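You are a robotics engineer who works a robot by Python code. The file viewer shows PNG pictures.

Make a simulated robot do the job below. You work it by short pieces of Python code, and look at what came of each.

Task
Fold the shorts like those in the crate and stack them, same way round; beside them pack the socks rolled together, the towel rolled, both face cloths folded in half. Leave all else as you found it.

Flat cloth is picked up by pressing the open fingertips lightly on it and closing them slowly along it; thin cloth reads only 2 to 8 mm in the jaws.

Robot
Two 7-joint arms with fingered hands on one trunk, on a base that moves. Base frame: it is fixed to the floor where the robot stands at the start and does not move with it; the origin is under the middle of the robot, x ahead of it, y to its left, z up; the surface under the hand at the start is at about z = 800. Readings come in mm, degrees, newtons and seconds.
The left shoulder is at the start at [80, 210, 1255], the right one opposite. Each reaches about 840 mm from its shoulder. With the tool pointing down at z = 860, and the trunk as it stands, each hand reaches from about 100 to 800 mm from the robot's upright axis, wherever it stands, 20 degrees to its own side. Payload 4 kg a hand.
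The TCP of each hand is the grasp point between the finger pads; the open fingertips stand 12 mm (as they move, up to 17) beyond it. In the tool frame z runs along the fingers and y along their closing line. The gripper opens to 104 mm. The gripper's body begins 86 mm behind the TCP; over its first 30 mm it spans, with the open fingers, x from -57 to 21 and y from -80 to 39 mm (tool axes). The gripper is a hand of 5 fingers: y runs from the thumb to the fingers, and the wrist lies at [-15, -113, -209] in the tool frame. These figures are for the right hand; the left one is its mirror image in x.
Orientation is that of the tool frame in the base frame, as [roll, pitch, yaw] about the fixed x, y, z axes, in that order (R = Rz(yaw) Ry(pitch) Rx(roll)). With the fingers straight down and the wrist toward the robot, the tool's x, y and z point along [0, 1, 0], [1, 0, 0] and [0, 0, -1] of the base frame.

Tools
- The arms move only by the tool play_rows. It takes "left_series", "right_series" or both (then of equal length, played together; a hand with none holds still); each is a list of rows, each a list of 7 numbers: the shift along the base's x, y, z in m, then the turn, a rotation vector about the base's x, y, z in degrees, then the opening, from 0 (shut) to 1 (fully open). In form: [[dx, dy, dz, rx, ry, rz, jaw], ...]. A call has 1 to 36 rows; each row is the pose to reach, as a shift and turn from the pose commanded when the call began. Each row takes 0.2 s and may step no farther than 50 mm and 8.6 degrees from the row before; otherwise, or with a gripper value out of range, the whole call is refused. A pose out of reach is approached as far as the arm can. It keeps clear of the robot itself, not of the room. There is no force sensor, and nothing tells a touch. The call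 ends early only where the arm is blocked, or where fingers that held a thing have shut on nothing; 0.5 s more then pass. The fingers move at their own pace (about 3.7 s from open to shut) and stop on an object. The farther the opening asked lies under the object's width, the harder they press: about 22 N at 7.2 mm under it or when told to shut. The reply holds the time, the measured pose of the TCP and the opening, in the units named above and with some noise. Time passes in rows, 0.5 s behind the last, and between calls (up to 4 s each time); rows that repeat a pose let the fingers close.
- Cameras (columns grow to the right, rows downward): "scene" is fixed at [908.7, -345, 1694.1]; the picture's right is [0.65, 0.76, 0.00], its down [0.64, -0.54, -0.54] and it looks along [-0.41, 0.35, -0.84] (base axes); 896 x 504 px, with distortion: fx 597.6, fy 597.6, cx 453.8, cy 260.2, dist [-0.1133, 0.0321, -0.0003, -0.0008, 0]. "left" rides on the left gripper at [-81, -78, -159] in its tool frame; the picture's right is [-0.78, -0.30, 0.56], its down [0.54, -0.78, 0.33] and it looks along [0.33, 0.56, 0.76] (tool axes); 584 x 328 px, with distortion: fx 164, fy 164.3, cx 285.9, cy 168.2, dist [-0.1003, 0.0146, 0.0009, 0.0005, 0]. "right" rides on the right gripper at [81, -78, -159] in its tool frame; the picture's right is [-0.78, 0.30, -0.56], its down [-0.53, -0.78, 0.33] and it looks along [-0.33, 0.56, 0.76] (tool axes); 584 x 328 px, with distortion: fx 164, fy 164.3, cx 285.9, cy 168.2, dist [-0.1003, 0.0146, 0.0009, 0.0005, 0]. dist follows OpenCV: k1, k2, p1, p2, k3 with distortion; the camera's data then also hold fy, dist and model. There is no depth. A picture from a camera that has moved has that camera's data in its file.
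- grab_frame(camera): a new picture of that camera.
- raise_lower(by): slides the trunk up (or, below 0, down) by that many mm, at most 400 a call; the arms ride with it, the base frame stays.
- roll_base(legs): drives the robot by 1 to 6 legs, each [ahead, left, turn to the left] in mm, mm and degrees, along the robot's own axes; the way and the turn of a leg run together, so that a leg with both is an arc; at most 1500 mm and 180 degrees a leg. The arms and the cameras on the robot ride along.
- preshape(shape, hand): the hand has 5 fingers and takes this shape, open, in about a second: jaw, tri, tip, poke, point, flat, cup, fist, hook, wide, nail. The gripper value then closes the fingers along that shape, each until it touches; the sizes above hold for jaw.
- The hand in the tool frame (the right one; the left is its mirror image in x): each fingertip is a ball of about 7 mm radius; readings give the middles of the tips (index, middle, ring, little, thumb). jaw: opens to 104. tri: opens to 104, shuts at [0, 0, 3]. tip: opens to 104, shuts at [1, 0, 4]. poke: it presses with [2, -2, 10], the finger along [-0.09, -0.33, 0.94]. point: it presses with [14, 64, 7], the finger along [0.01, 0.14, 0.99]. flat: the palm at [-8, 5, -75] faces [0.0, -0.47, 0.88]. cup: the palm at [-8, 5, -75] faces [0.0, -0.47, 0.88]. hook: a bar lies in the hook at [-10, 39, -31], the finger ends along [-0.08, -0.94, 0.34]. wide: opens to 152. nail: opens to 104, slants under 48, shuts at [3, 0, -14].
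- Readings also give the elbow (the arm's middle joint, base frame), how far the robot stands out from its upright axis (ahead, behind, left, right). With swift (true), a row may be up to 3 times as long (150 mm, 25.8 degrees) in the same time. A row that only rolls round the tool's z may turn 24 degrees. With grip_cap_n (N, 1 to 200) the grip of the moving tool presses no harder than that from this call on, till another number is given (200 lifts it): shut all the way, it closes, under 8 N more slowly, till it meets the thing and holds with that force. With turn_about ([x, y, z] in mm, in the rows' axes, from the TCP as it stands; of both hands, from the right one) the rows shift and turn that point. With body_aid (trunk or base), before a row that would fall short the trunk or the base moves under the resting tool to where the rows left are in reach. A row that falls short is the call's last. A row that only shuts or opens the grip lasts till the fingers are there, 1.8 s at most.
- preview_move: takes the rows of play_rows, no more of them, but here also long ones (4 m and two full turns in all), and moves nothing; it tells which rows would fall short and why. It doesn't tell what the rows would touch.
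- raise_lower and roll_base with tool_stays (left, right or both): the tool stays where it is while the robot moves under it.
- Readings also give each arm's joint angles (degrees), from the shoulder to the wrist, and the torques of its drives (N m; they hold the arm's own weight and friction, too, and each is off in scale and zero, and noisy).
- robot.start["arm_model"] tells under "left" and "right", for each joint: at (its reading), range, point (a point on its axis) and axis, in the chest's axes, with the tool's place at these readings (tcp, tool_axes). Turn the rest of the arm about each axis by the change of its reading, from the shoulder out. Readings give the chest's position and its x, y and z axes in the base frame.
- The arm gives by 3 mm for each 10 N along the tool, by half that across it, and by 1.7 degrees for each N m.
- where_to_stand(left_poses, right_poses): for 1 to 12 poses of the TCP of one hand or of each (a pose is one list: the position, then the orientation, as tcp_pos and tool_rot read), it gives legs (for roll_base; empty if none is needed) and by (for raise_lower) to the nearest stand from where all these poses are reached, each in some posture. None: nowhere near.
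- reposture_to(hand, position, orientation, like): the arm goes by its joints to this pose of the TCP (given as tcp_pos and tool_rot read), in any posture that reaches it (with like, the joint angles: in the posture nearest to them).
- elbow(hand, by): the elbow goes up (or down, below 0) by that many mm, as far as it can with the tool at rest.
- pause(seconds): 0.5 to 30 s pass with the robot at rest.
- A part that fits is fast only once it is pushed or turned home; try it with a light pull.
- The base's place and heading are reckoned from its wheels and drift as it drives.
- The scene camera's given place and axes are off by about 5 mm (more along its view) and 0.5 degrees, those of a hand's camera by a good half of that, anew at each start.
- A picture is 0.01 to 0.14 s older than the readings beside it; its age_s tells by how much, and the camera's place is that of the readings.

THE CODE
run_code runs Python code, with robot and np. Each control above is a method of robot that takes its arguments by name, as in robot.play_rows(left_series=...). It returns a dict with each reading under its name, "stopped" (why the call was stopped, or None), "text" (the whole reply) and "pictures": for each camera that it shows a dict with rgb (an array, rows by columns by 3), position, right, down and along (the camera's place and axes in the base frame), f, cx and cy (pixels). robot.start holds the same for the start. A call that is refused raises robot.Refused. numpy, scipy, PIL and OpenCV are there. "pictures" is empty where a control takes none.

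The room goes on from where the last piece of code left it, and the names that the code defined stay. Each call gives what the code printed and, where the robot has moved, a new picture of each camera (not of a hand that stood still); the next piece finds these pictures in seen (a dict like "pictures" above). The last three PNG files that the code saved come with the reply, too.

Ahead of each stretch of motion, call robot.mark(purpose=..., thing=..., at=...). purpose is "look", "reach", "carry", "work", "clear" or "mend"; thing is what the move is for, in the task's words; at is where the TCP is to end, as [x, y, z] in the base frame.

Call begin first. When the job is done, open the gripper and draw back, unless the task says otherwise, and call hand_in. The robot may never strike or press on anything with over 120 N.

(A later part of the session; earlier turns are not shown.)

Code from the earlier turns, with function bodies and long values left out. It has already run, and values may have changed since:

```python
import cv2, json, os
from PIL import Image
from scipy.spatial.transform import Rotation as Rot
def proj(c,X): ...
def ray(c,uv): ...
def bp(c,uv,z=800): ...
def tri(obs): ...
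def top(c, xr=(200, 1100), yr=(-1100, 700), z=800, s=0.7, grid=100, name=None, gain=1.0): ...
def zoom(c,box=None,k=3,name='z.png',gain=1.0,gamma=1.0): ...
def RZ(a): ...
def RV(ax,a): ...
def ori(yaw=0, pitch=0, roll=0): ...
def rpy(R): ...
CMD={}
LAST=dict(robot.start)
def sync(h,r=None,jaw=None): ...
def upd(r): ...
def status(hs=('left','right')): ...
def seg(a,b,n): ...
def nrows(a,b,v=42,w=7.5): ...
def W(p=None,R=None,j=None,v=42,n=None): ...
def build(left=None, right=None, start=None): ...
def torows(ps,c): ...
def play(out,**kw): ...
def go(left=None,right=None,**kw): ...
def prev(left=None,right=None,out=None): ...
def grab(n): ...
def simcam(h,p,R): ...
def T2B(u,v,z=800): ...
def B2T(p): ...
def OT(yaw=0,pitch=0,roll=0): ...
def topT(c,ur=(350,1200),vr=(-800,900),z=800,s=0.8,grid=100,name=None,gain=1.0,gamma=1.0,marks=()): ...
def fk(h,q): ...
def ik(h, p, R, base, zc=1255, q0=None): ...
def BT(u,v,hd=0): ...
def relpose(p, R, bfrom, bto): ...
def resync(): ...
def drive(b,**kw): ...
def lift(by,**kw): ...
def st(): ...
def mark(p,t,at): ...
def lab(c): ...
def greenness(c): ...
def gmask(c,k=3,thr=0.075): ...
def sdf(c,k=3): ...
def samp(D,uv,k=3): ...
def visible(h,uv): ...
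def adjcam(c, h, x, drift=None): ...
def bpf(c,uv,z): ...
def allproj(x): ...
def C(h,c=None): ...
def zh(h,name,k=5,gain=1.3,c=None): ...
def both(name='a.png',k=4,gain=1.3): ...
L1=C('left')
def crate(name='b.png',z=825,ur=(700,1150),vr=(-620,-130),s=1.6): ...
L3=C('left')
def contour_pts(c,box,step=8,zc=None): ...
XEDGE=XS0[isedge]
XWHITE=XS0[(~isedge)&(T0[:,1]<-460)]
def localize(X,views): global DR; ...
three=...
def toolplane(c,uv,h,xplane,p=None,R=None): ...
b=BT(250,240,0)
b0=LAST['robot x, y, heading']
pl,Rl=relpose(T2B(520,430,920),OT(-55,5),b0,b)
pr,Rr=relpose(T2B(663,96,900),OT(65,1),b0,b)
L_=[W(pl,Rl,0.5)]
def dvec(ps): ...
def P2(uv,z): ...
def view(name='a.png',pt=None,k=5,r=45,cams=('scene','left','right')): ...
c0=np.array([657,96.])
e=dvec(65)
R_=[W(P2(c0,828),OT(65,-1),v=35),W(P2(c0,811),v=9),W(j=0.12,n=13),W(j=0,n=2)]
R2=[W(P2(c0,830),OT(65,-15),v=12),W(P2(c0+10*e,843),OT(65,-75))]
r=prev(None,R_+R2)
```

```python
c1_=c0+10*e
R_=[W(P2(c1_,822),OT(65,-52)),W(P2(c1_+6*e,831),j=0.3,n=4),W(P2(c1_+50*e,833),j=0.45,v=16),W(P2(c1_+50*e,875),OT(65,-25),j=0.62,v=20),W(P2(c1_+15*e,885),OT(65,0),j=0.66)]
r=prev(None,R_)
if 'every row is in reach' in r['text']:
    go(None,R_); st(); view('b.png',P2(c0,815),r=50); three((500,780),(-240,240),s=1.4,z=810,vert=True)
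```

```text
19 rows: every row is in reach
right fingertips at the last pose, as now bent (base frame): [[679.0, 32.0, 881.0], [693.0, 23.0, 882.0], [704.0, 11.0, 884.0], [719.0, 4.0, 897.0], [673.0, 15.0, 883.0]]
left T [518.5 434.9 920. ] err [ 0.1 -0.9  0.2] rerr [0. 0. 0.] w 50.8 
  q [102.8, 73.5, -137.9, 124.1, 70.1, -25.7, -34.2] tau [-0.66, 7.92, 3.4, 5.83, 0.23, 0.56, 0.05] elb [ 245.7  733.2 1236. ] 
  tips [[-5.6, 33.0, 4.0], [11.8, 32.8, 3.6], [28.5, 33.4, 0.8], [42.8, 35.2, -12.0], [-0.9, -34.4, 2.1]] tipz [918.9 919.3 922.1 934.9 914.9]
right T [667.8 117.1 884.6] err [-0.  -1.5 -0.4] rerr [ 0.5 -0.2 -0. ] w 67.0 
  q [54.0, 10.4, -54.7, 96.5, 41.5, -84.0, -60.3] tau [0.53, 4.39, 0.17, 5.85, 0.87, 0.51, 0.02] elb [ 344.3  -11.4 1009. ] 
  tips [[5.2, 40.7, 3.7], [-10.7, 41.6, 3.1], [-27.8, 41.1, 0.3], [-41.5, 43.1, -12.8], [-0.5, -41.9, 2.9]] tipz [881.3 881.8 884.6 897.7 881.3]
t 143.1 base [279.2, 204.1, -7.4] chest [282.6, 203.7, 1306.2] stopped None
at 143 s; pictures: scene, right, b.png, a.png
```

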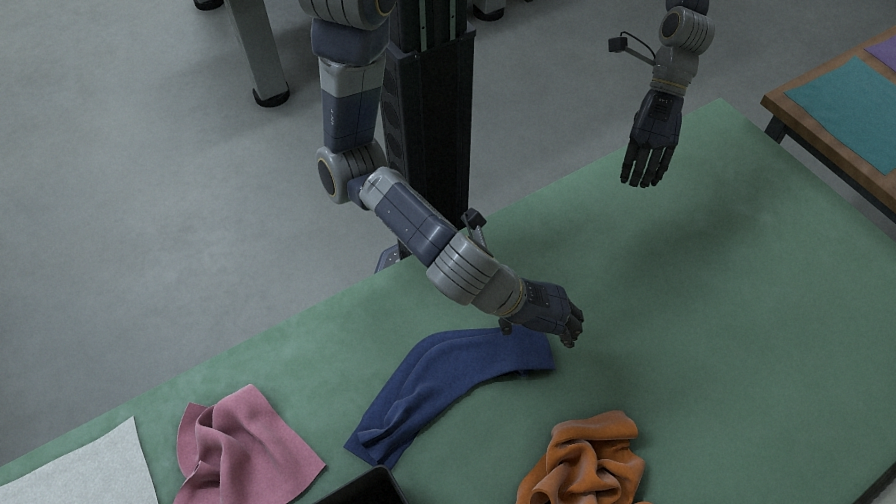

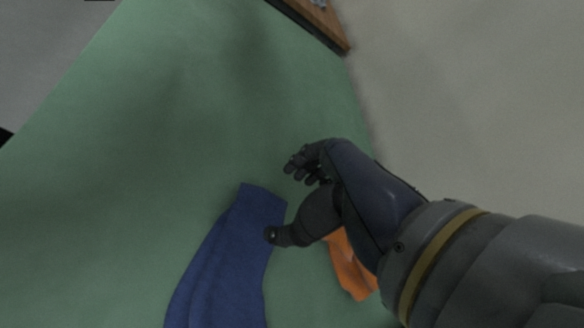

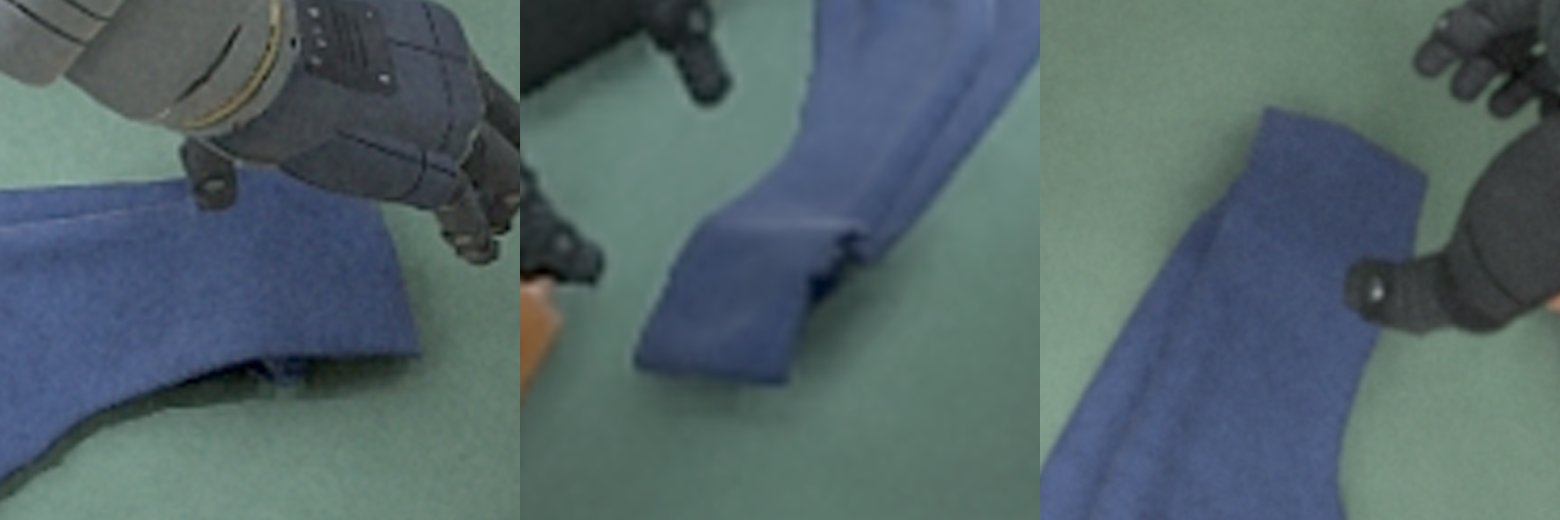

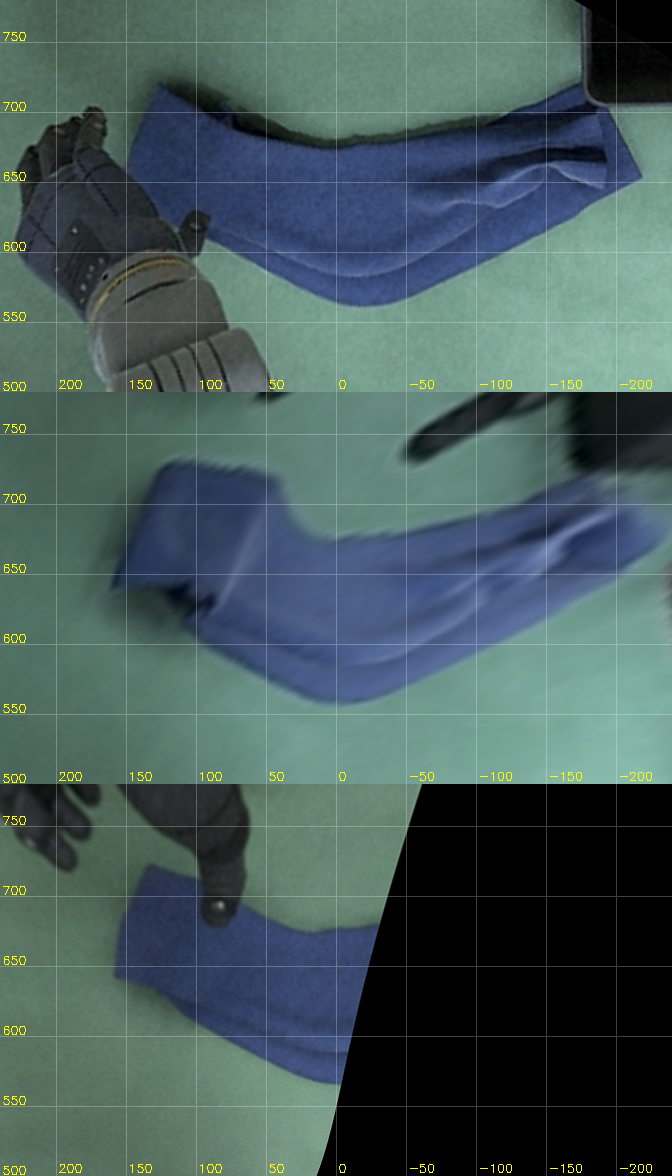

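```python
c0=np.array([662,107.]); e=dvec(66)
R_=[W(P2(c0,838),OT(66,3),0.57,v=25),W(P2(c0,815.5),v=9),W(P2(c0,814.5),j=0.14,n=11),W(j=0,n=3)]
r=prev(None,R_)
if 'every row is in reach' in r['text']:
    go(None,R_,grip_cap_n=6); st(); view('a.png',P2(c0,825))
```

```text
19 rows: every row is in reach
right fingertips at the last pose, as now bent (base frame): [[688.0, 47.0, 812.0], [702.0, 38.0, 813.0], [716.0, 29.0, 816.0], [729.0, 22.0, 829.0], [648.0, -26.0, 809.0]]
left T [518.6 434.9 919.9] err [ 0.3 -0.9  0.1] rerr [0. 0. 0.] w 50.8 
  q [102.8, 73.5, -137.9, 124.1, 70.1, -25.7, -34.2] tau [-0.18, 8.29, 2.94, 6.35, 0.21, 0.61, -0.01] elb [ 245.7  733.2 1235. ] 
  tips [[-5.6, 33.0, 4.0], [11.8, 32.8, 3.6], [28.5, 33.4, 0.8], [42.8, 35.2, -12.0], [-0.9, -34.4, 2.1]] tipz [918.8 919.2 922.  934.8 914.8]
right T [662.3 105.3 815. ] err [ 0.1 -1.7  0.5] rerr [-0.1  0.1 -0.1] w 14.5 
  q [58.0, 4.8, -52.0, 85.5, 42.5, -77.0, -76.6] tau [0.86, 3.12, -0.1, 5.62, 0.69, 0.19, -0.03] elb [ 325.5   13.1 1006. ] 
  tips [[5.8, 12.3, 3.9], [-11.3, 14.3, 3.9], [-28.6, 10.0, 0.0], [-42.3, 11.5, -12.2], [0.6, -11.2, 2.7]] tipz [811.7 811.8 815.5 827.8 811.7]
t 147.9 base [279.2, 204.1, -7.4] chest [282.8, 203.8, 1306.2] stopped None
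at 148 s; pictures: scene, right, a.png
```

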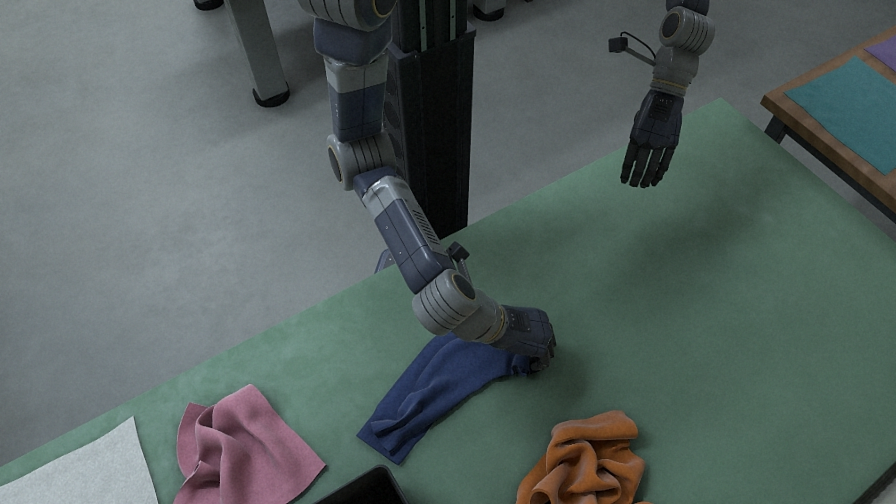

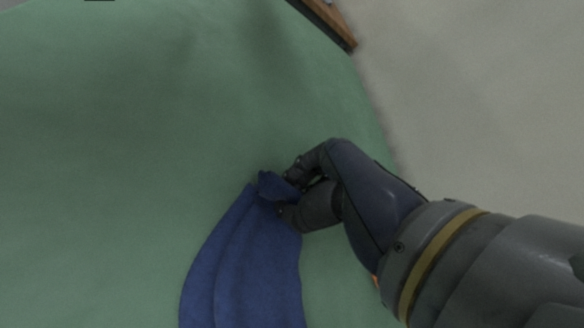

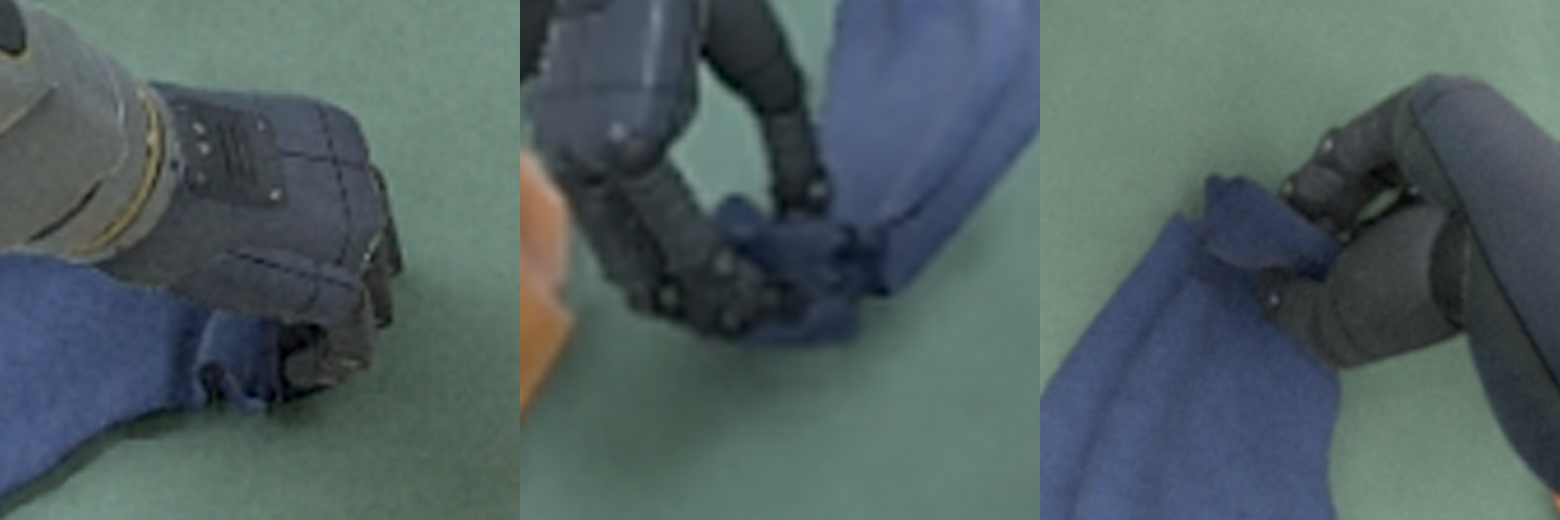

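```python
def tipback(c,ps,zt=826,th=-62,j1=0.32,back=45,ps2=None,pend=0,jend=0.66,zend=880,c_end=None):
    e=dvec(ps); ps2=ps if ps2 is None else ps2
    return [W(P2(c,zt+4),OT(ps,-18),v=12),W(P2(c,zt+2),OT(ps,th)),W(P2(c+5*e,zt+9),j=j1,n=4),W(P2(c+back*e,zt+12),j=j1+0.14,v=16),W(P2(c+back*e,zend-5),OT(ps,-28),j=jend-0.04,v=20),W(P2(c+15*e if c_end is None else c_end,zend),OT(ps2,pend),j=jend)]
R_=tipback(c0-5*e,66)
r=prev(None,R_)
if 'every row is in reach' in r['text']:
    go(None,R_[:2]); view('c.png',P2(c0,825),r=50); go(None,R_[2:]); st(); view('b.png',P2(c0,815),r=50); three((500,780),(-240,240),s=1.4,z=815,vert=True)
```

```text
25 rows: every row is in reach
right fingertips at the last pose, as now bent (base frame): [[677.0, 31.0, 877.0], [693.0, 24.0, 876.0], [705.0, 11.0, 880.0], [718.0, 5.0, 892.0], [670.0, 8.0, 878.0]]
left T [518.5 434.9 920. ] err [ 0.1 -0.9  0.2] rerr [0. 0. 0.] w 50.8 
  q [102.8, 73.6, -137.9, 124.1, 70.1, -25.7, -34.2] tau [-0.56, 7.99, 3.26, 6.02, 0.22, 0.56, 0.04] elb [ 245.7  733.2 1234.9] 
  tips [[-5.6, 33.0, 4.0], [11.8, 32.8, 3.6], [28.5, 33.4, 0.8], [42.8, 35.2, -12.0], [-0.9, -34.4, 2.1]] tipz [918.9 919.3 922.1 934.9 914.9]
right T [666.5 114.7 879.2] err [ 0.2 -1.5 -0.8] rerr [ 0.4 -0.1 -0.2] w 69.0 
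  q [50.8, 9.4, -50.1, 95.7, 40.9, -84.7, -62.8] tau [0.47, 4.58, 0.02, 5.83, 0.82, 0.5, 0.02] elb [ 342.4   -5.6 1008. ] 
  tips [[6.3, 40.9, 4.1], [-11.2, 40.7, 4.0], [-28.3, 41.4, 0.2], [-42.2, 43.2, -13.6], [0.3, -41.8, 2.3]] tipz [875.4 875.5 879.2 893.  876.6]
t 154.0 base [279.2, 204.1, -7.4] chest [282.7, 203.7, 1305.9] stopped None
at 154 s; pictures: scene, right, c.png, b.png, a.png
```

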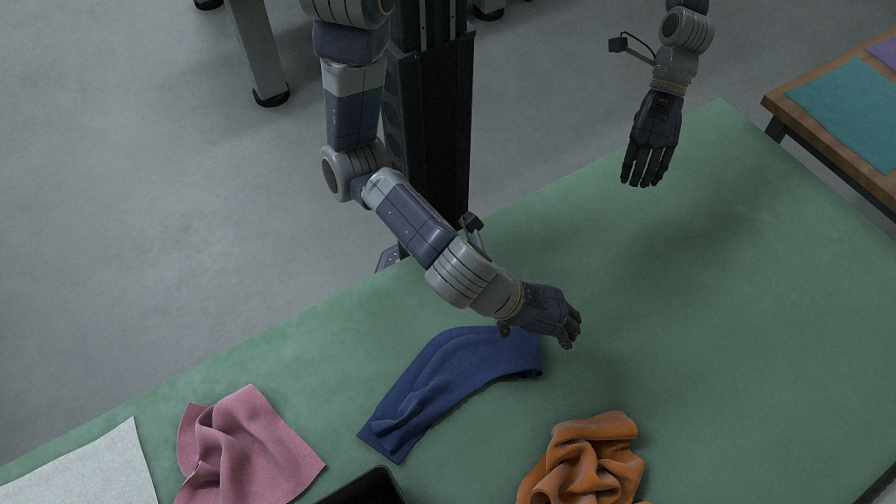

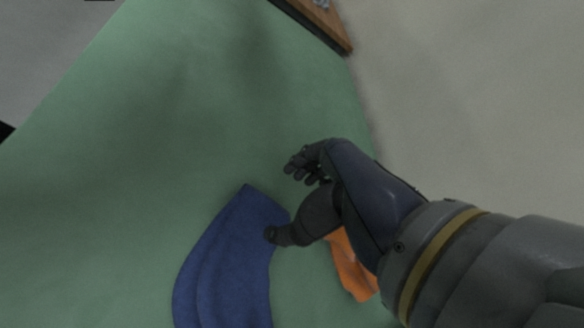

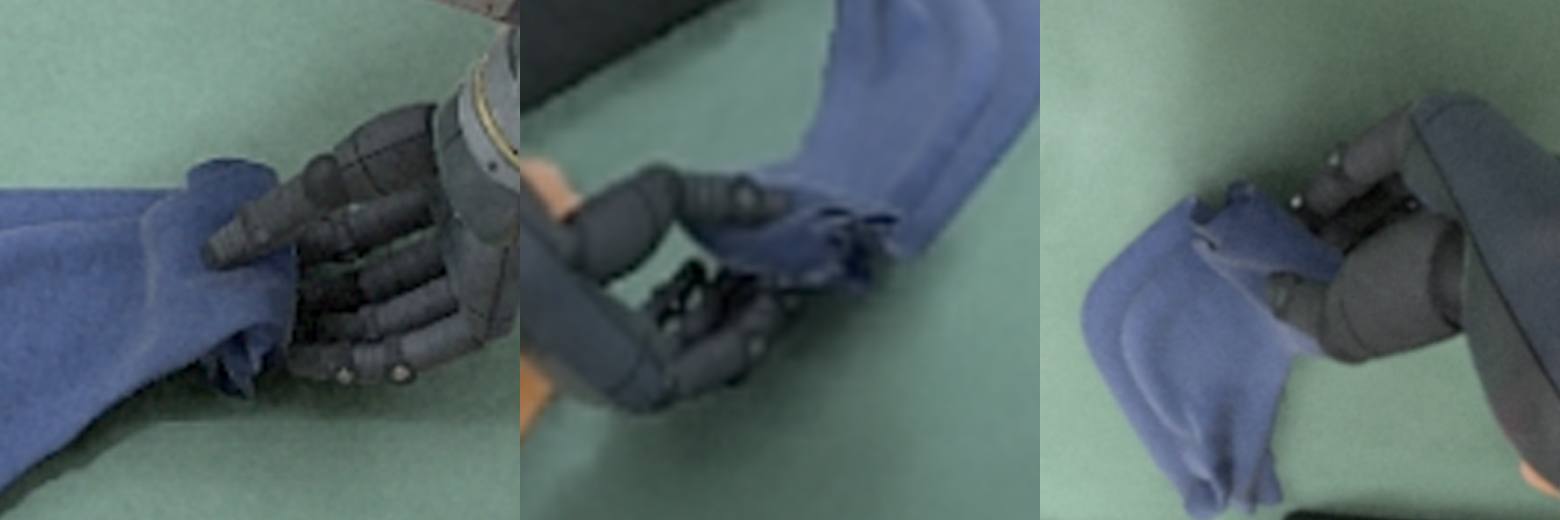

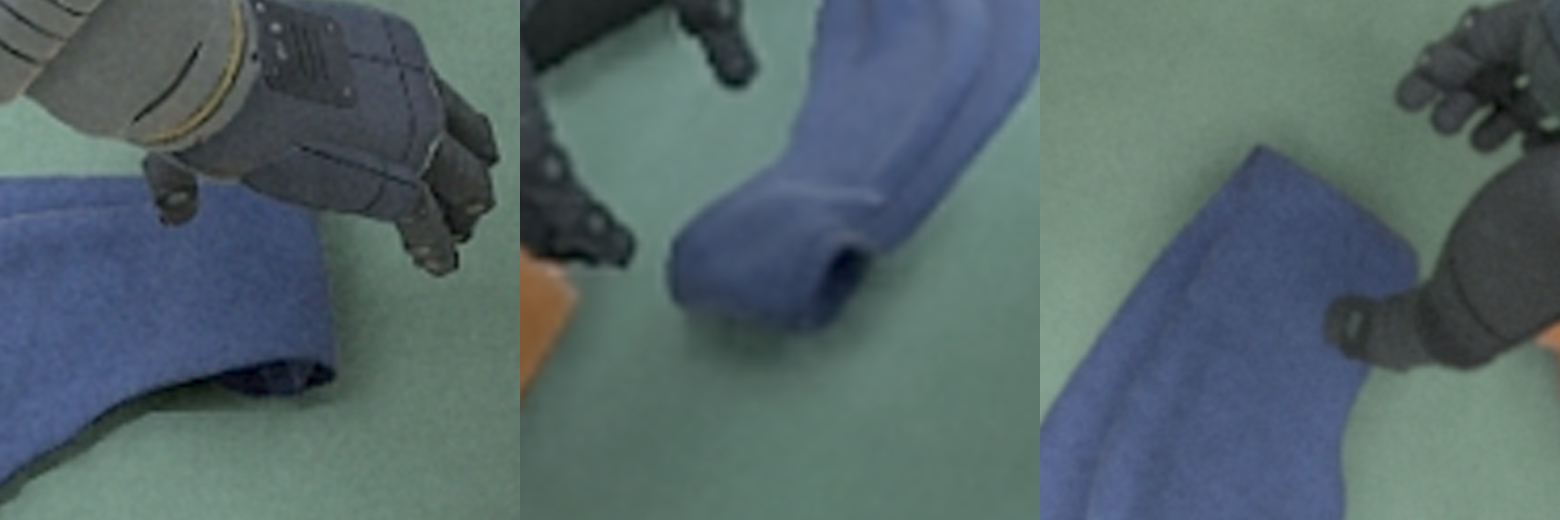

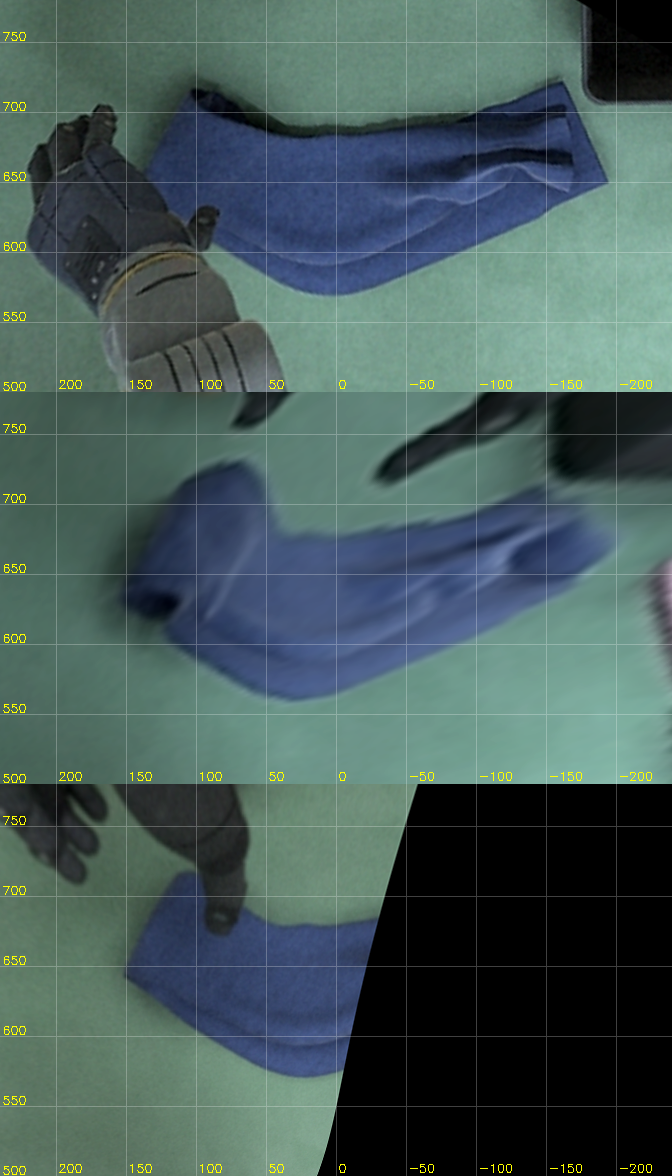

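```python
c0=np.array([657,100.]); e=dvec(60)
R_=[W(P2(c0,836),OT(60,-2.5),0.655,v=25),W(P2(c0,812.5),v=9),W(P2(c0,813.5),j=0.2,n=11),W(j=0,n=4)]
go(None,R_,grip_cap_n=6); st(); view('a.png',P2(c0,825))
```

```text
left T [518.5 435.  919.9] err [ 0.2 -0.8  0.1] rerr [0. 0. 0.] w 50.8 
  q [102.8, 73.6, -137.8, 124.1, 70.1, -25.7, -34.2] tau [-0.18, 8.43, 2.99, 6.42, 0.21, 0.64, 0.0] elb [ 245.7  733.2 1234.9] 
  tips [[-5.6, 33.0, 4.0], [11.8, 32.8, 3.6], [28.5, 33.4, 0.8], [42.8, 35.2, -12.0], [-0.9, -34.4, 2.1]] tipz [918.8 919.2 922.  934.8 914.8]
right T [657.5  98.3 813.8] err [ 0.2 -1.7  0.3] rerr [ 0.2 -0.   0.2] w 17.5 
  q [53.4, 2.3, -47.8, 88.8, 33.9, -76.5, -68.9] tau [0.71, 2.91, -0.38, 5.5, 0.65, 0.32, -0.03] elb [ 318.8   24.3 1006. ] 
  tips [[6.2, 15.0, 4.2], [-11.5, 16.9, 3.3], [-27.8, 12.3, 1.0], [-43.7, 14.0, -11.5], [-0.8, -12.1, 1.7]] tipz [809.  809.8 812.3 824.7 812.6]
t 159.2 base [279.2, 204.1, -7.4] chest [282.6, 203.8, 1305.9] stopped None
at 159 s; pictures: scene, right, a.png
```

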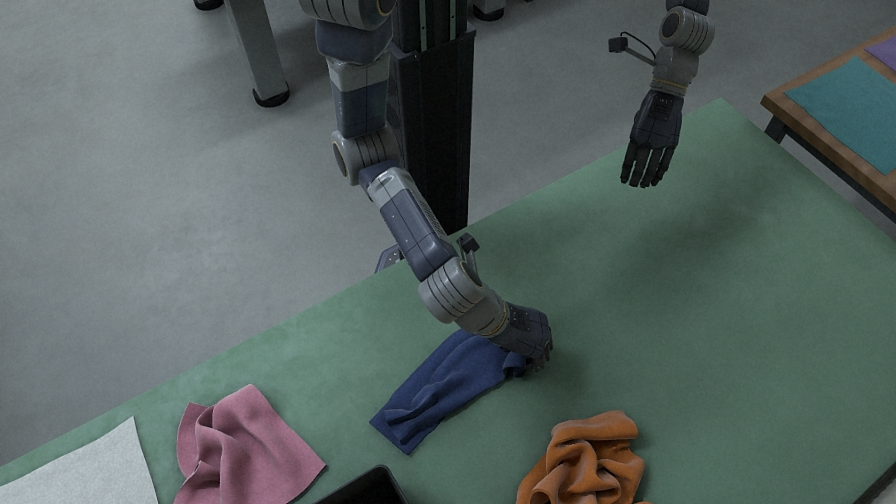

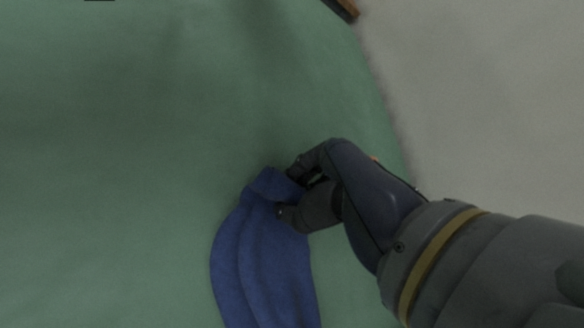

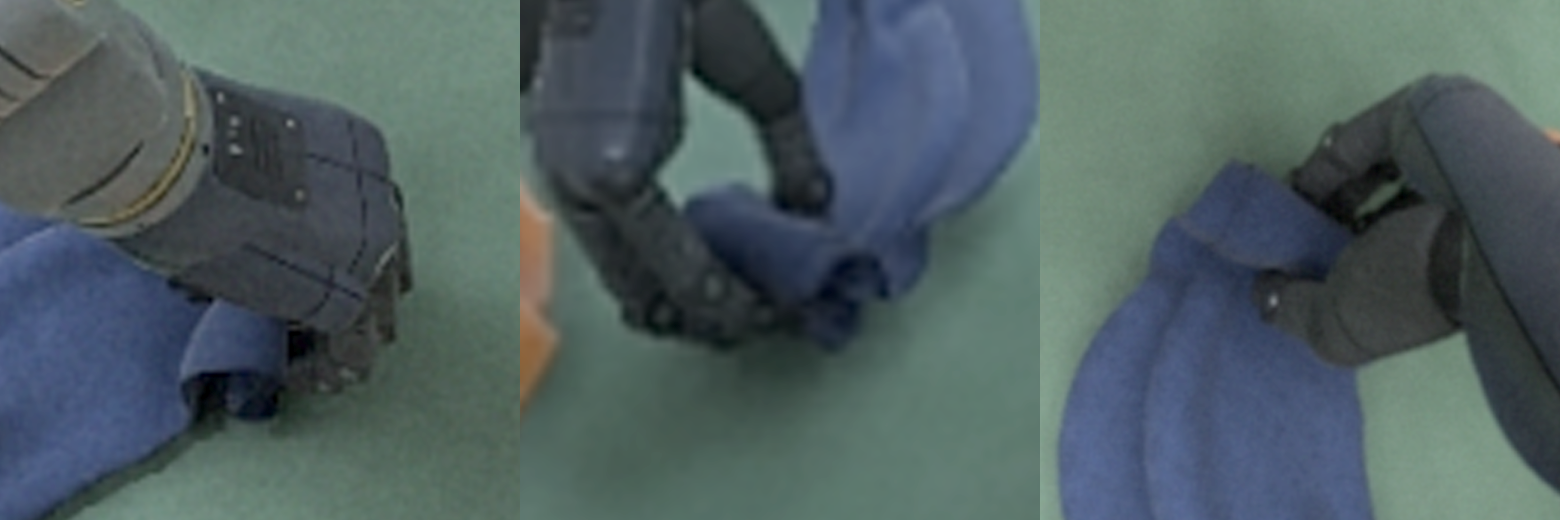

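```python
R_=tipback(np.array([648,100.]),72,zt=830,th=-68,j1=0.36,ps2=80,jend=0.72)
r=prev(None,R_)
if 'every row is in reach' in r['text']:
    go(None,R_[:2]); view('c.png',P2(c0,825),r=50); go(None,R_[2:]); st(); view('b.png',P2(c0,815),r=50); three((500,780),(-240,240),s=1.4,z=815,vert=True)
```

```text
27 rows: every row is in reach
right fingertips at the last pose, as now bent (base frame): [[661.0, 34.0, 876.0], [678.0, 29.0, 877.0], [693.0, 21.0, 879.0], [706.0, 17.0, 892.0], [658.0, 5.0, 878.0]]
left T [518.8 434.8 919.9] err [ 0.4 -1.   0.1] rerr [0. 0. 0.] w 50.8 
  q [102.9, 73.4, -138.0, 124.0, 70.0, -25.6, -34.3] tau [-0.12, 8.07, 3.03, 6.45, 0.19, 0.64, 0.0] elb [ 245.7  733.2 1236. ] 
  tips [[-5.6, 33.0, 4.0], [11.8, 32.8, 3.6], [28.5, 33.4, 0.8], [42.8, 35.2, -12.0], [-0.9, -34.4, 2.1]] tipz [918.8 919.2 922.  934.8 914.8]
right T [652.6 112.8 879. ] err [-0.3 -1.5 -1. ] rerr [ 0.2  0.  -0.1] w 73.9 
  q [46.8, 12.3, -46.6, 92.8, 45.4, -92.0, -74.1] tau [1.18, 4.81, 0.54, 6.12, 0.82, 0.34, -0.04] elb [ 355.7  -13.8 1011. ] 
  tips [[7.1, 44.5, 3.5], [-10.9, 43.9, 4.2], [-27.7, 45.1, 0.3], [-41.6, 44.6, -12.8], [0.8, -44.3, 2.4]] tipz [875.7 874.9 878.8 891.9 876.4]
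t 166.0 base [279.2, 204.1, -7.4] chest [283.2, 203.6, 1307.1] stopped None
at 166 s; pictures: scene, right, c.png, b.png, a.png
```

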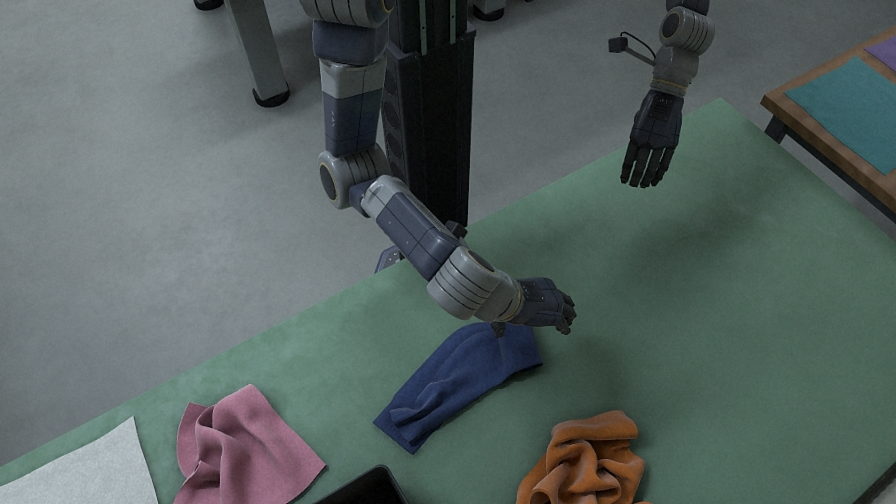

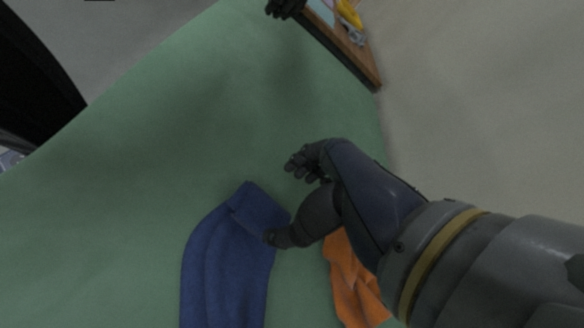

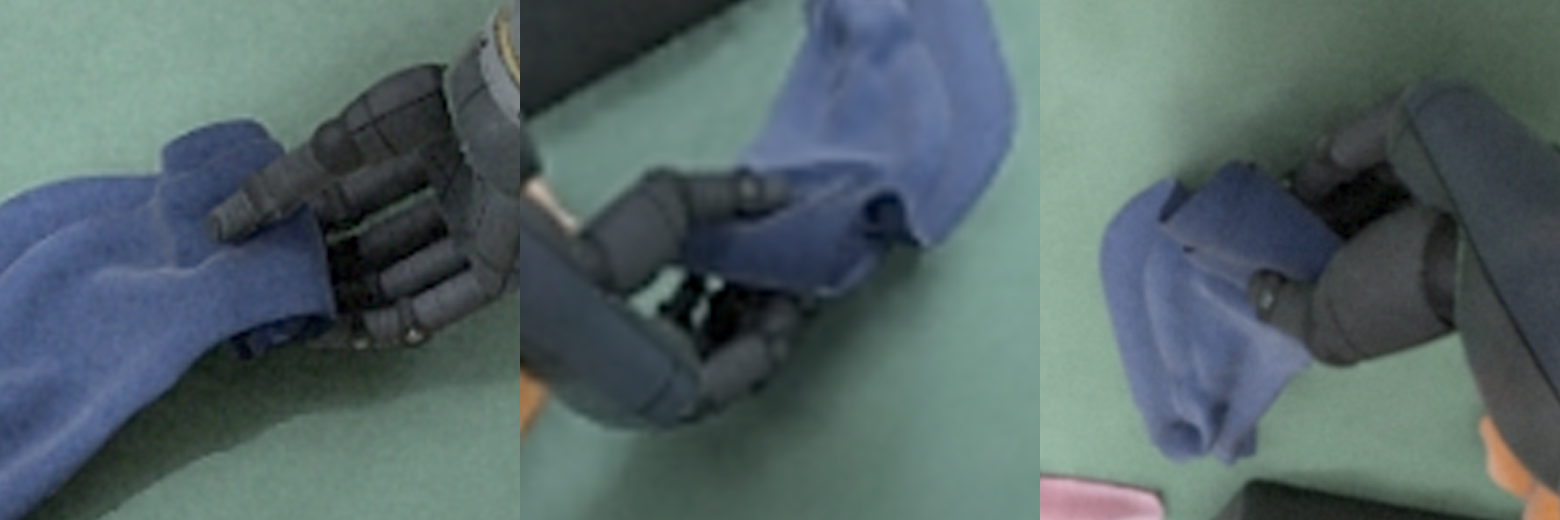

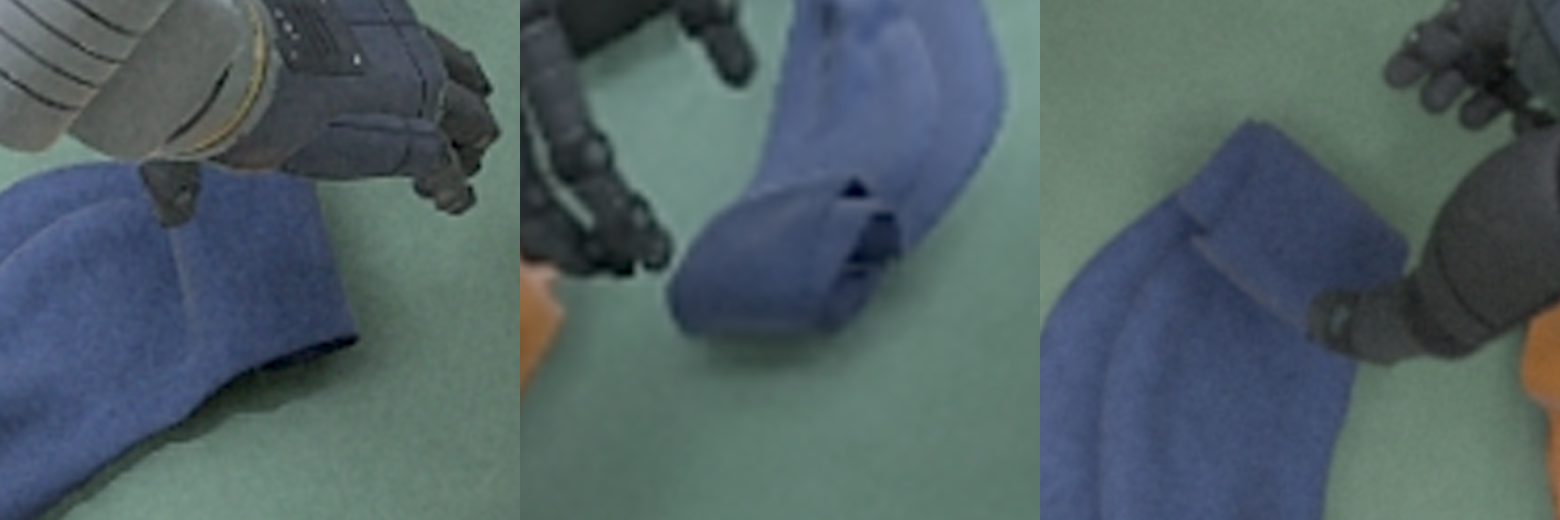

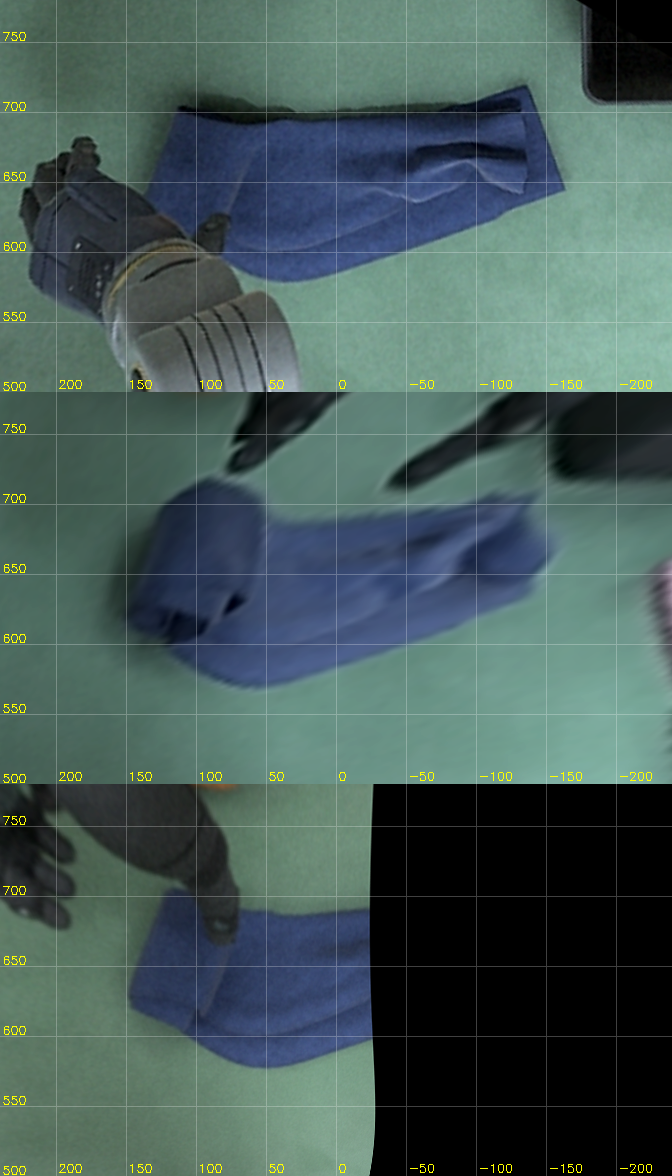

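```python
c0=np.array([651,96.]); 
R_=[W(P2(c0,842),OT(82,-2.5),0.73,v=25),W(P2(c0,812.3),v=10),W(P2(c0,813.5),j=0.25,n=11),W(j=0,n=5)]
go(None,R_,grip_cap_n=6); st(); view('a.png',P2(c0,825))
R_=tipback(np.array([640,100.]),90,zt=834,th=-68,j1=0.4,ps2=92,jend=0.76,zend=885)
r=prev(None,R_)
```

```text
left T [518.5 434.9 920. ] err [ 0.1 -0.9  0.2] rerr [0. 0. 0.] w 50.8 
  q [102.9, 73.4, -138.0, 124.0, 70.0, -25.6, -34.3] tau [-0.22, 8.36, 2.95, 6.3, 0.21, 0.65, 0.0] elb [ 245.7  733.2 1236. ] 
  tips [[-5.6, 33.0, 4.0], [11.8, 32.8, 3.6], [28.5, 33.4, 0.8], [42.8, 35.2, -12.0], [-0.9, -34.4, 2.1]] tipz [918.9 919.3 922.1 934.9 914.9]
right T [651.4  94.8 813.7] err [ 0.3 -1.2  0.2] rerr [ 0.   0.1 -0.3] w 19.8 
  q [47.5, 10.9, -46.4, 82.1, 42.3, -85.6, -84.1] tau [0.68, 4.59, 0.19, 5.42, 0.65, 0.04, 0.01] elb [ 351.    -9.4 1010. ] 
  tips [[6.0, 17.1, 4.4], [-10.9, 17.2, 4.0], [-27.0, 14.2, 0.8], [-43.2, 16.3, -12.5], [0.0, -14.7, 2.1]] tipz [808.6 808.9 812.2 825.4 812.2]
t 171.3 base [279.2, 204.1, -7.4] chest [282.8, 203.7, 1307.1] stopped None
27 rows: every row is in reach
right fingertips at the last pose, as now bent (base frame): [[646.0, 36.0, 881.0], [663.0, 34.0, 882.0], [679.0, 29.0, 885.0], [693.0, 29.0, 897.0], [648.0, 7.0, 883.0]]
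at 172 s; pictures: scene, right, a.png
```

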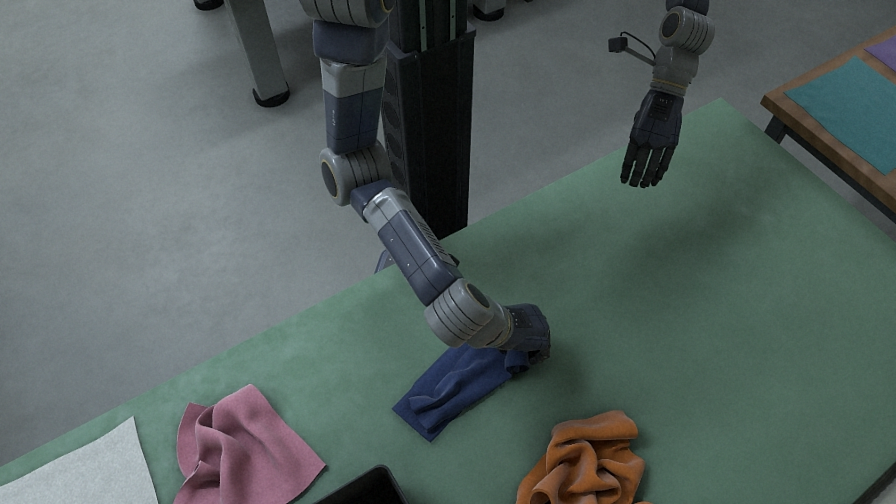

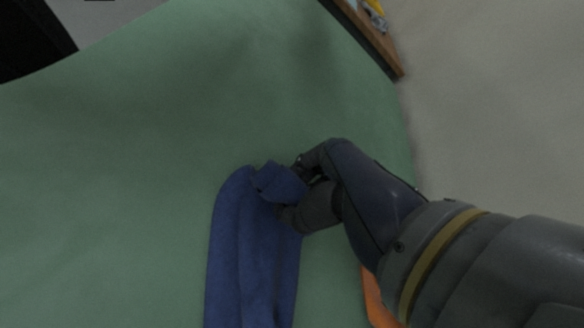

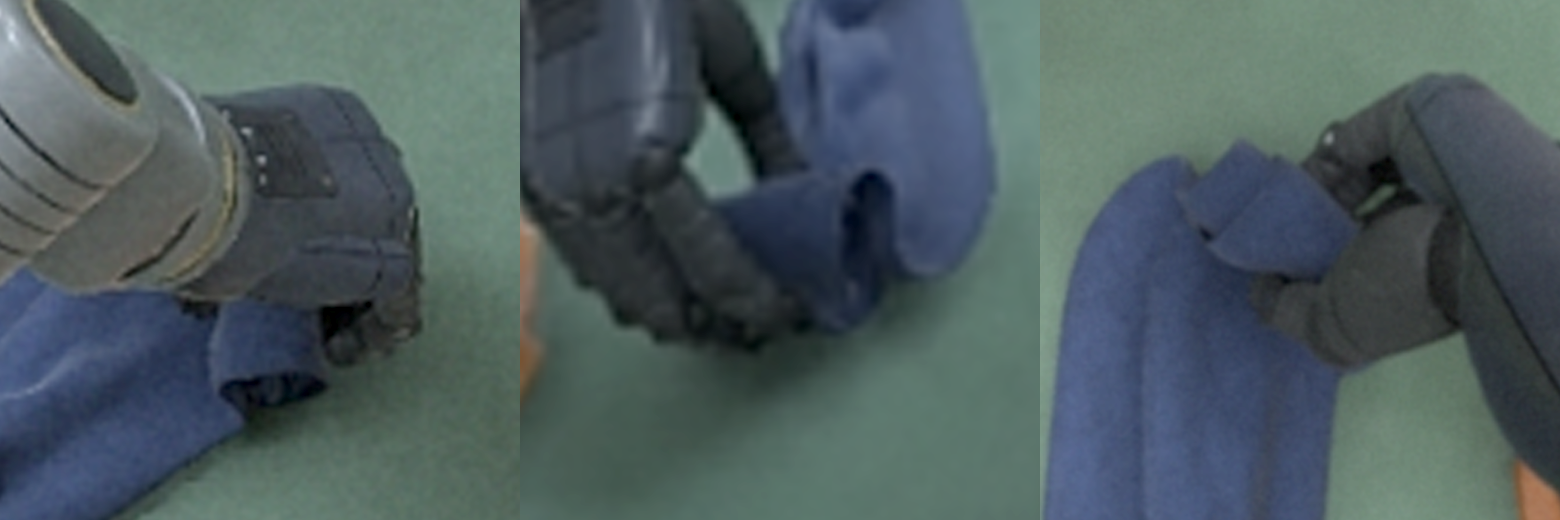

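```python
go(None,R_); st(); view('b.png',P2(c0,815),r=50); three((500,780),(-240,240),s=1.4,z=815,vert=True)
```

```text
left T [518.6 434.9 919.9] err [ 0.3 -0.9  0.1] rerr [0. 0. 0.] w 50.8 
  q [102.9, 73.5, -138.0, 124.0, 70.1, -25.6, -34.3] tau [-0.07, 8.29, 2.96, 6.55, 0.2, 0.65, 0.01] elb [ 244.7  733.  1236. ] 
  tips [[-5.6, 33.0, 4.0], [11.8, 32.8, 3.6], [28.5, 33.4, 0.8], [42.8, 35.2, -12.0], [-0.9, -34.4, 2.1]] tipz [918.8 919.2 922.  934.8 914.8]
right T [640.6 113.8 885. ] err [ 0.4 -1.3  0. ] rerr [ 0.4 -0.  -0.2] w 77.2 
  q [41.7, 14.6, -42.5, 91.3, 48.0, -98.9, -82.0] tau [0.42, 5.98, 0.37, 5.68, 0.82, 0.16, 0.03] elb [ 368.5  -18.  1013. ] 
  tips [[5.4, 45.7, 3.8], [-11.7, 46.8, 4.0], [-28.0, 47.8, 0.1], [-42.0, 48.4, -14.9], [0.2, -46.8, 2.7]] tipz [881.5 881.3 885.2 900.2 882. ]
t 178.0 base [279.2, 204.1, -7.4] chest [283.2, 203.7, 1306.6] stopped None
at 178 s; pictures: scene, right, b.png, a.png
```

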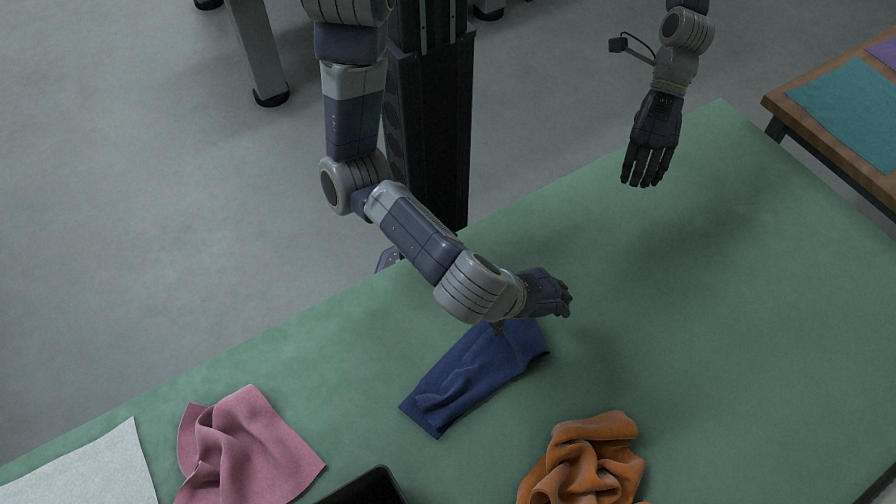

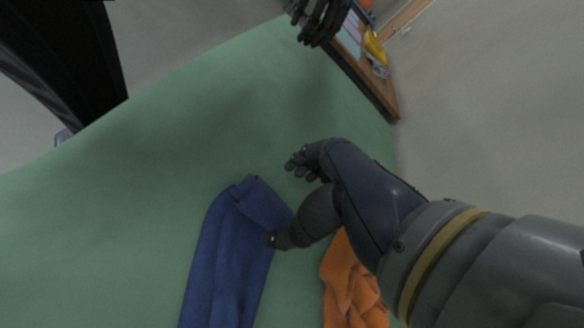

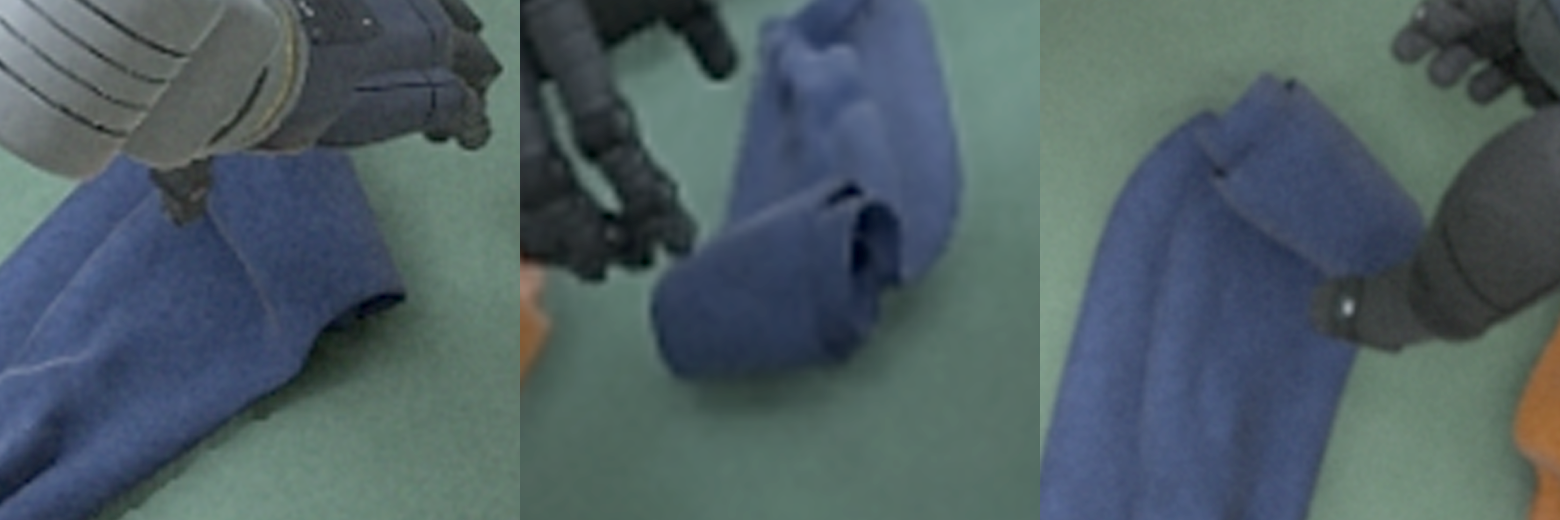

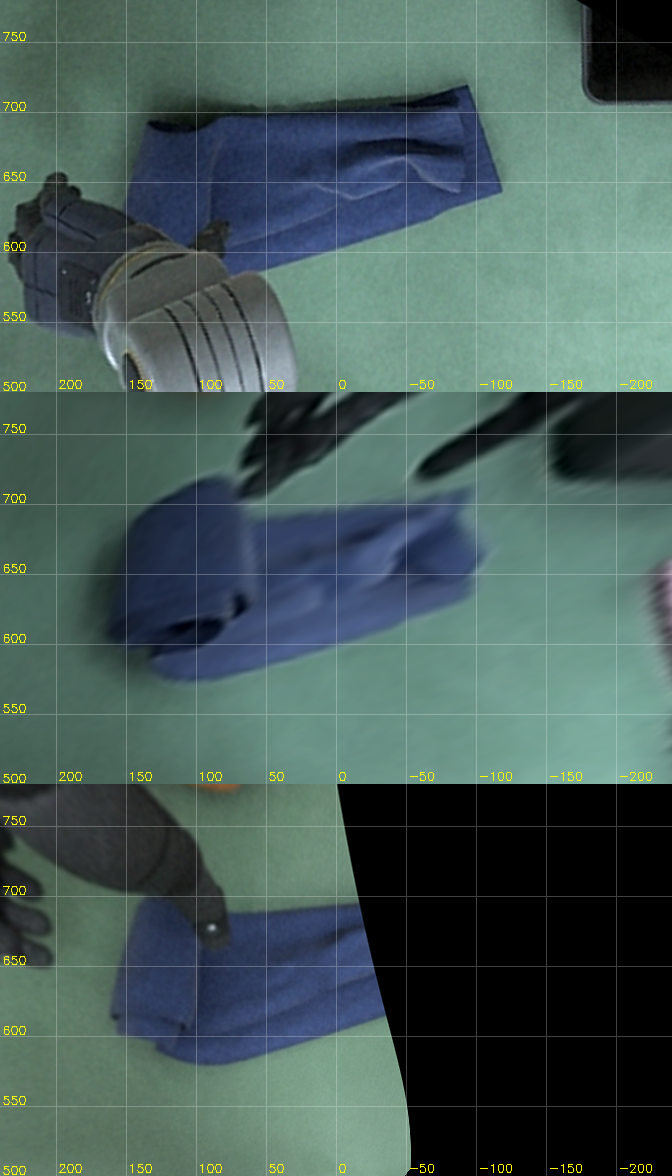

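```python
def tcp_from_thumb(t,zt,ps,p,w):
    R=OT(ps,p); return P2(t,zt)-R.apply([0,-(w/2+8),2.7])
def leangrip(t0,t1,ps,p,w0,w1,zt=811.0,vdown=12):
    R=OT(ps,p); n=int(np.ceil((w0-w1)/5.0))
    return [W(tcp_from_thumb(t0,zt+28,ps,p,w0),R,w0/104,v=25),W(tcp_from_thumb(t0,zt,ps,p,w0),v=vdown),W(tcp_from_thumb(t1,zt,ps,p,w1),j=w1/104,n=n),W(j=0,n=4)]
R_=leangrip((645,70),(646,103),88,24,80,28)
r=prev(None,R_)
if 'every row is in reach' in r['text']:
    go(None,R_,grip_cap_n=6); st(); view('a.png',P2((648,120),825))
    print(B2T(CMD['right'][0]))
```

```text
22 rows: every row is in reach
right fingertips at the last pose, as now bent (base frame): [[659.0, 70.0, 837.0], [676.0, 67.0, 837.0], [693.0, 64.0, 841.0], [706.0, 56.0, 855.0], [650.0, -15.0, 800.0]]
left T [518.6 434.8 920. ] err [ 0.2 -1.   0.2] rerr [0. 0. 0.] w 50.8 
  q [102.9, 73.5, -138.0, 124.0, 70.1, -25.6, -34.3] tau [-0.21, 8.38, 2.97, 6.33, 0.21, 0.64, 0.01] elb [ 244.7  733.  1236. ] 
  tips [[-5.6, 33.0, 4.0], [11.8, 32.8, 3.6], [28.5, 33.4, 0.8], [42.8, 35.2, -12.0], [-0.9, -34.4, 2.1]] tipz [918.9 919.3 922.1 934.9 914.9]
right T [646.9 119.8 822. ] err [-0.1 -2.2 -0.4] rerr [ 0.   0.1 -0.2] w 25.7 
  q [44.6, 13.4, -34.7, 66.7, 67.5, -92.3, -105.1] tau [0.95, 5.94, 0.49, 5.65, 1.1, -0.26, -0.01] elb [ 361.7  -12.9 1011. ] 
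  tips [[6.0, 16.6, 3.3], [-11.1, 18.2, 3.4], [-29.1, 16.0, 1.5], [-42.9, 16.4, -11.8], [0.6, -13.5, 0.8]] tipz [825.7 826.3 827.1 839.4 815.8]
t 182.5 base [279.2, 204.1, -7.4] chest [283.0, 203.6, 1306.6] stopped None
[646.7 122.  822.4]
at 183 s; pictures: scene, right, a.png
```

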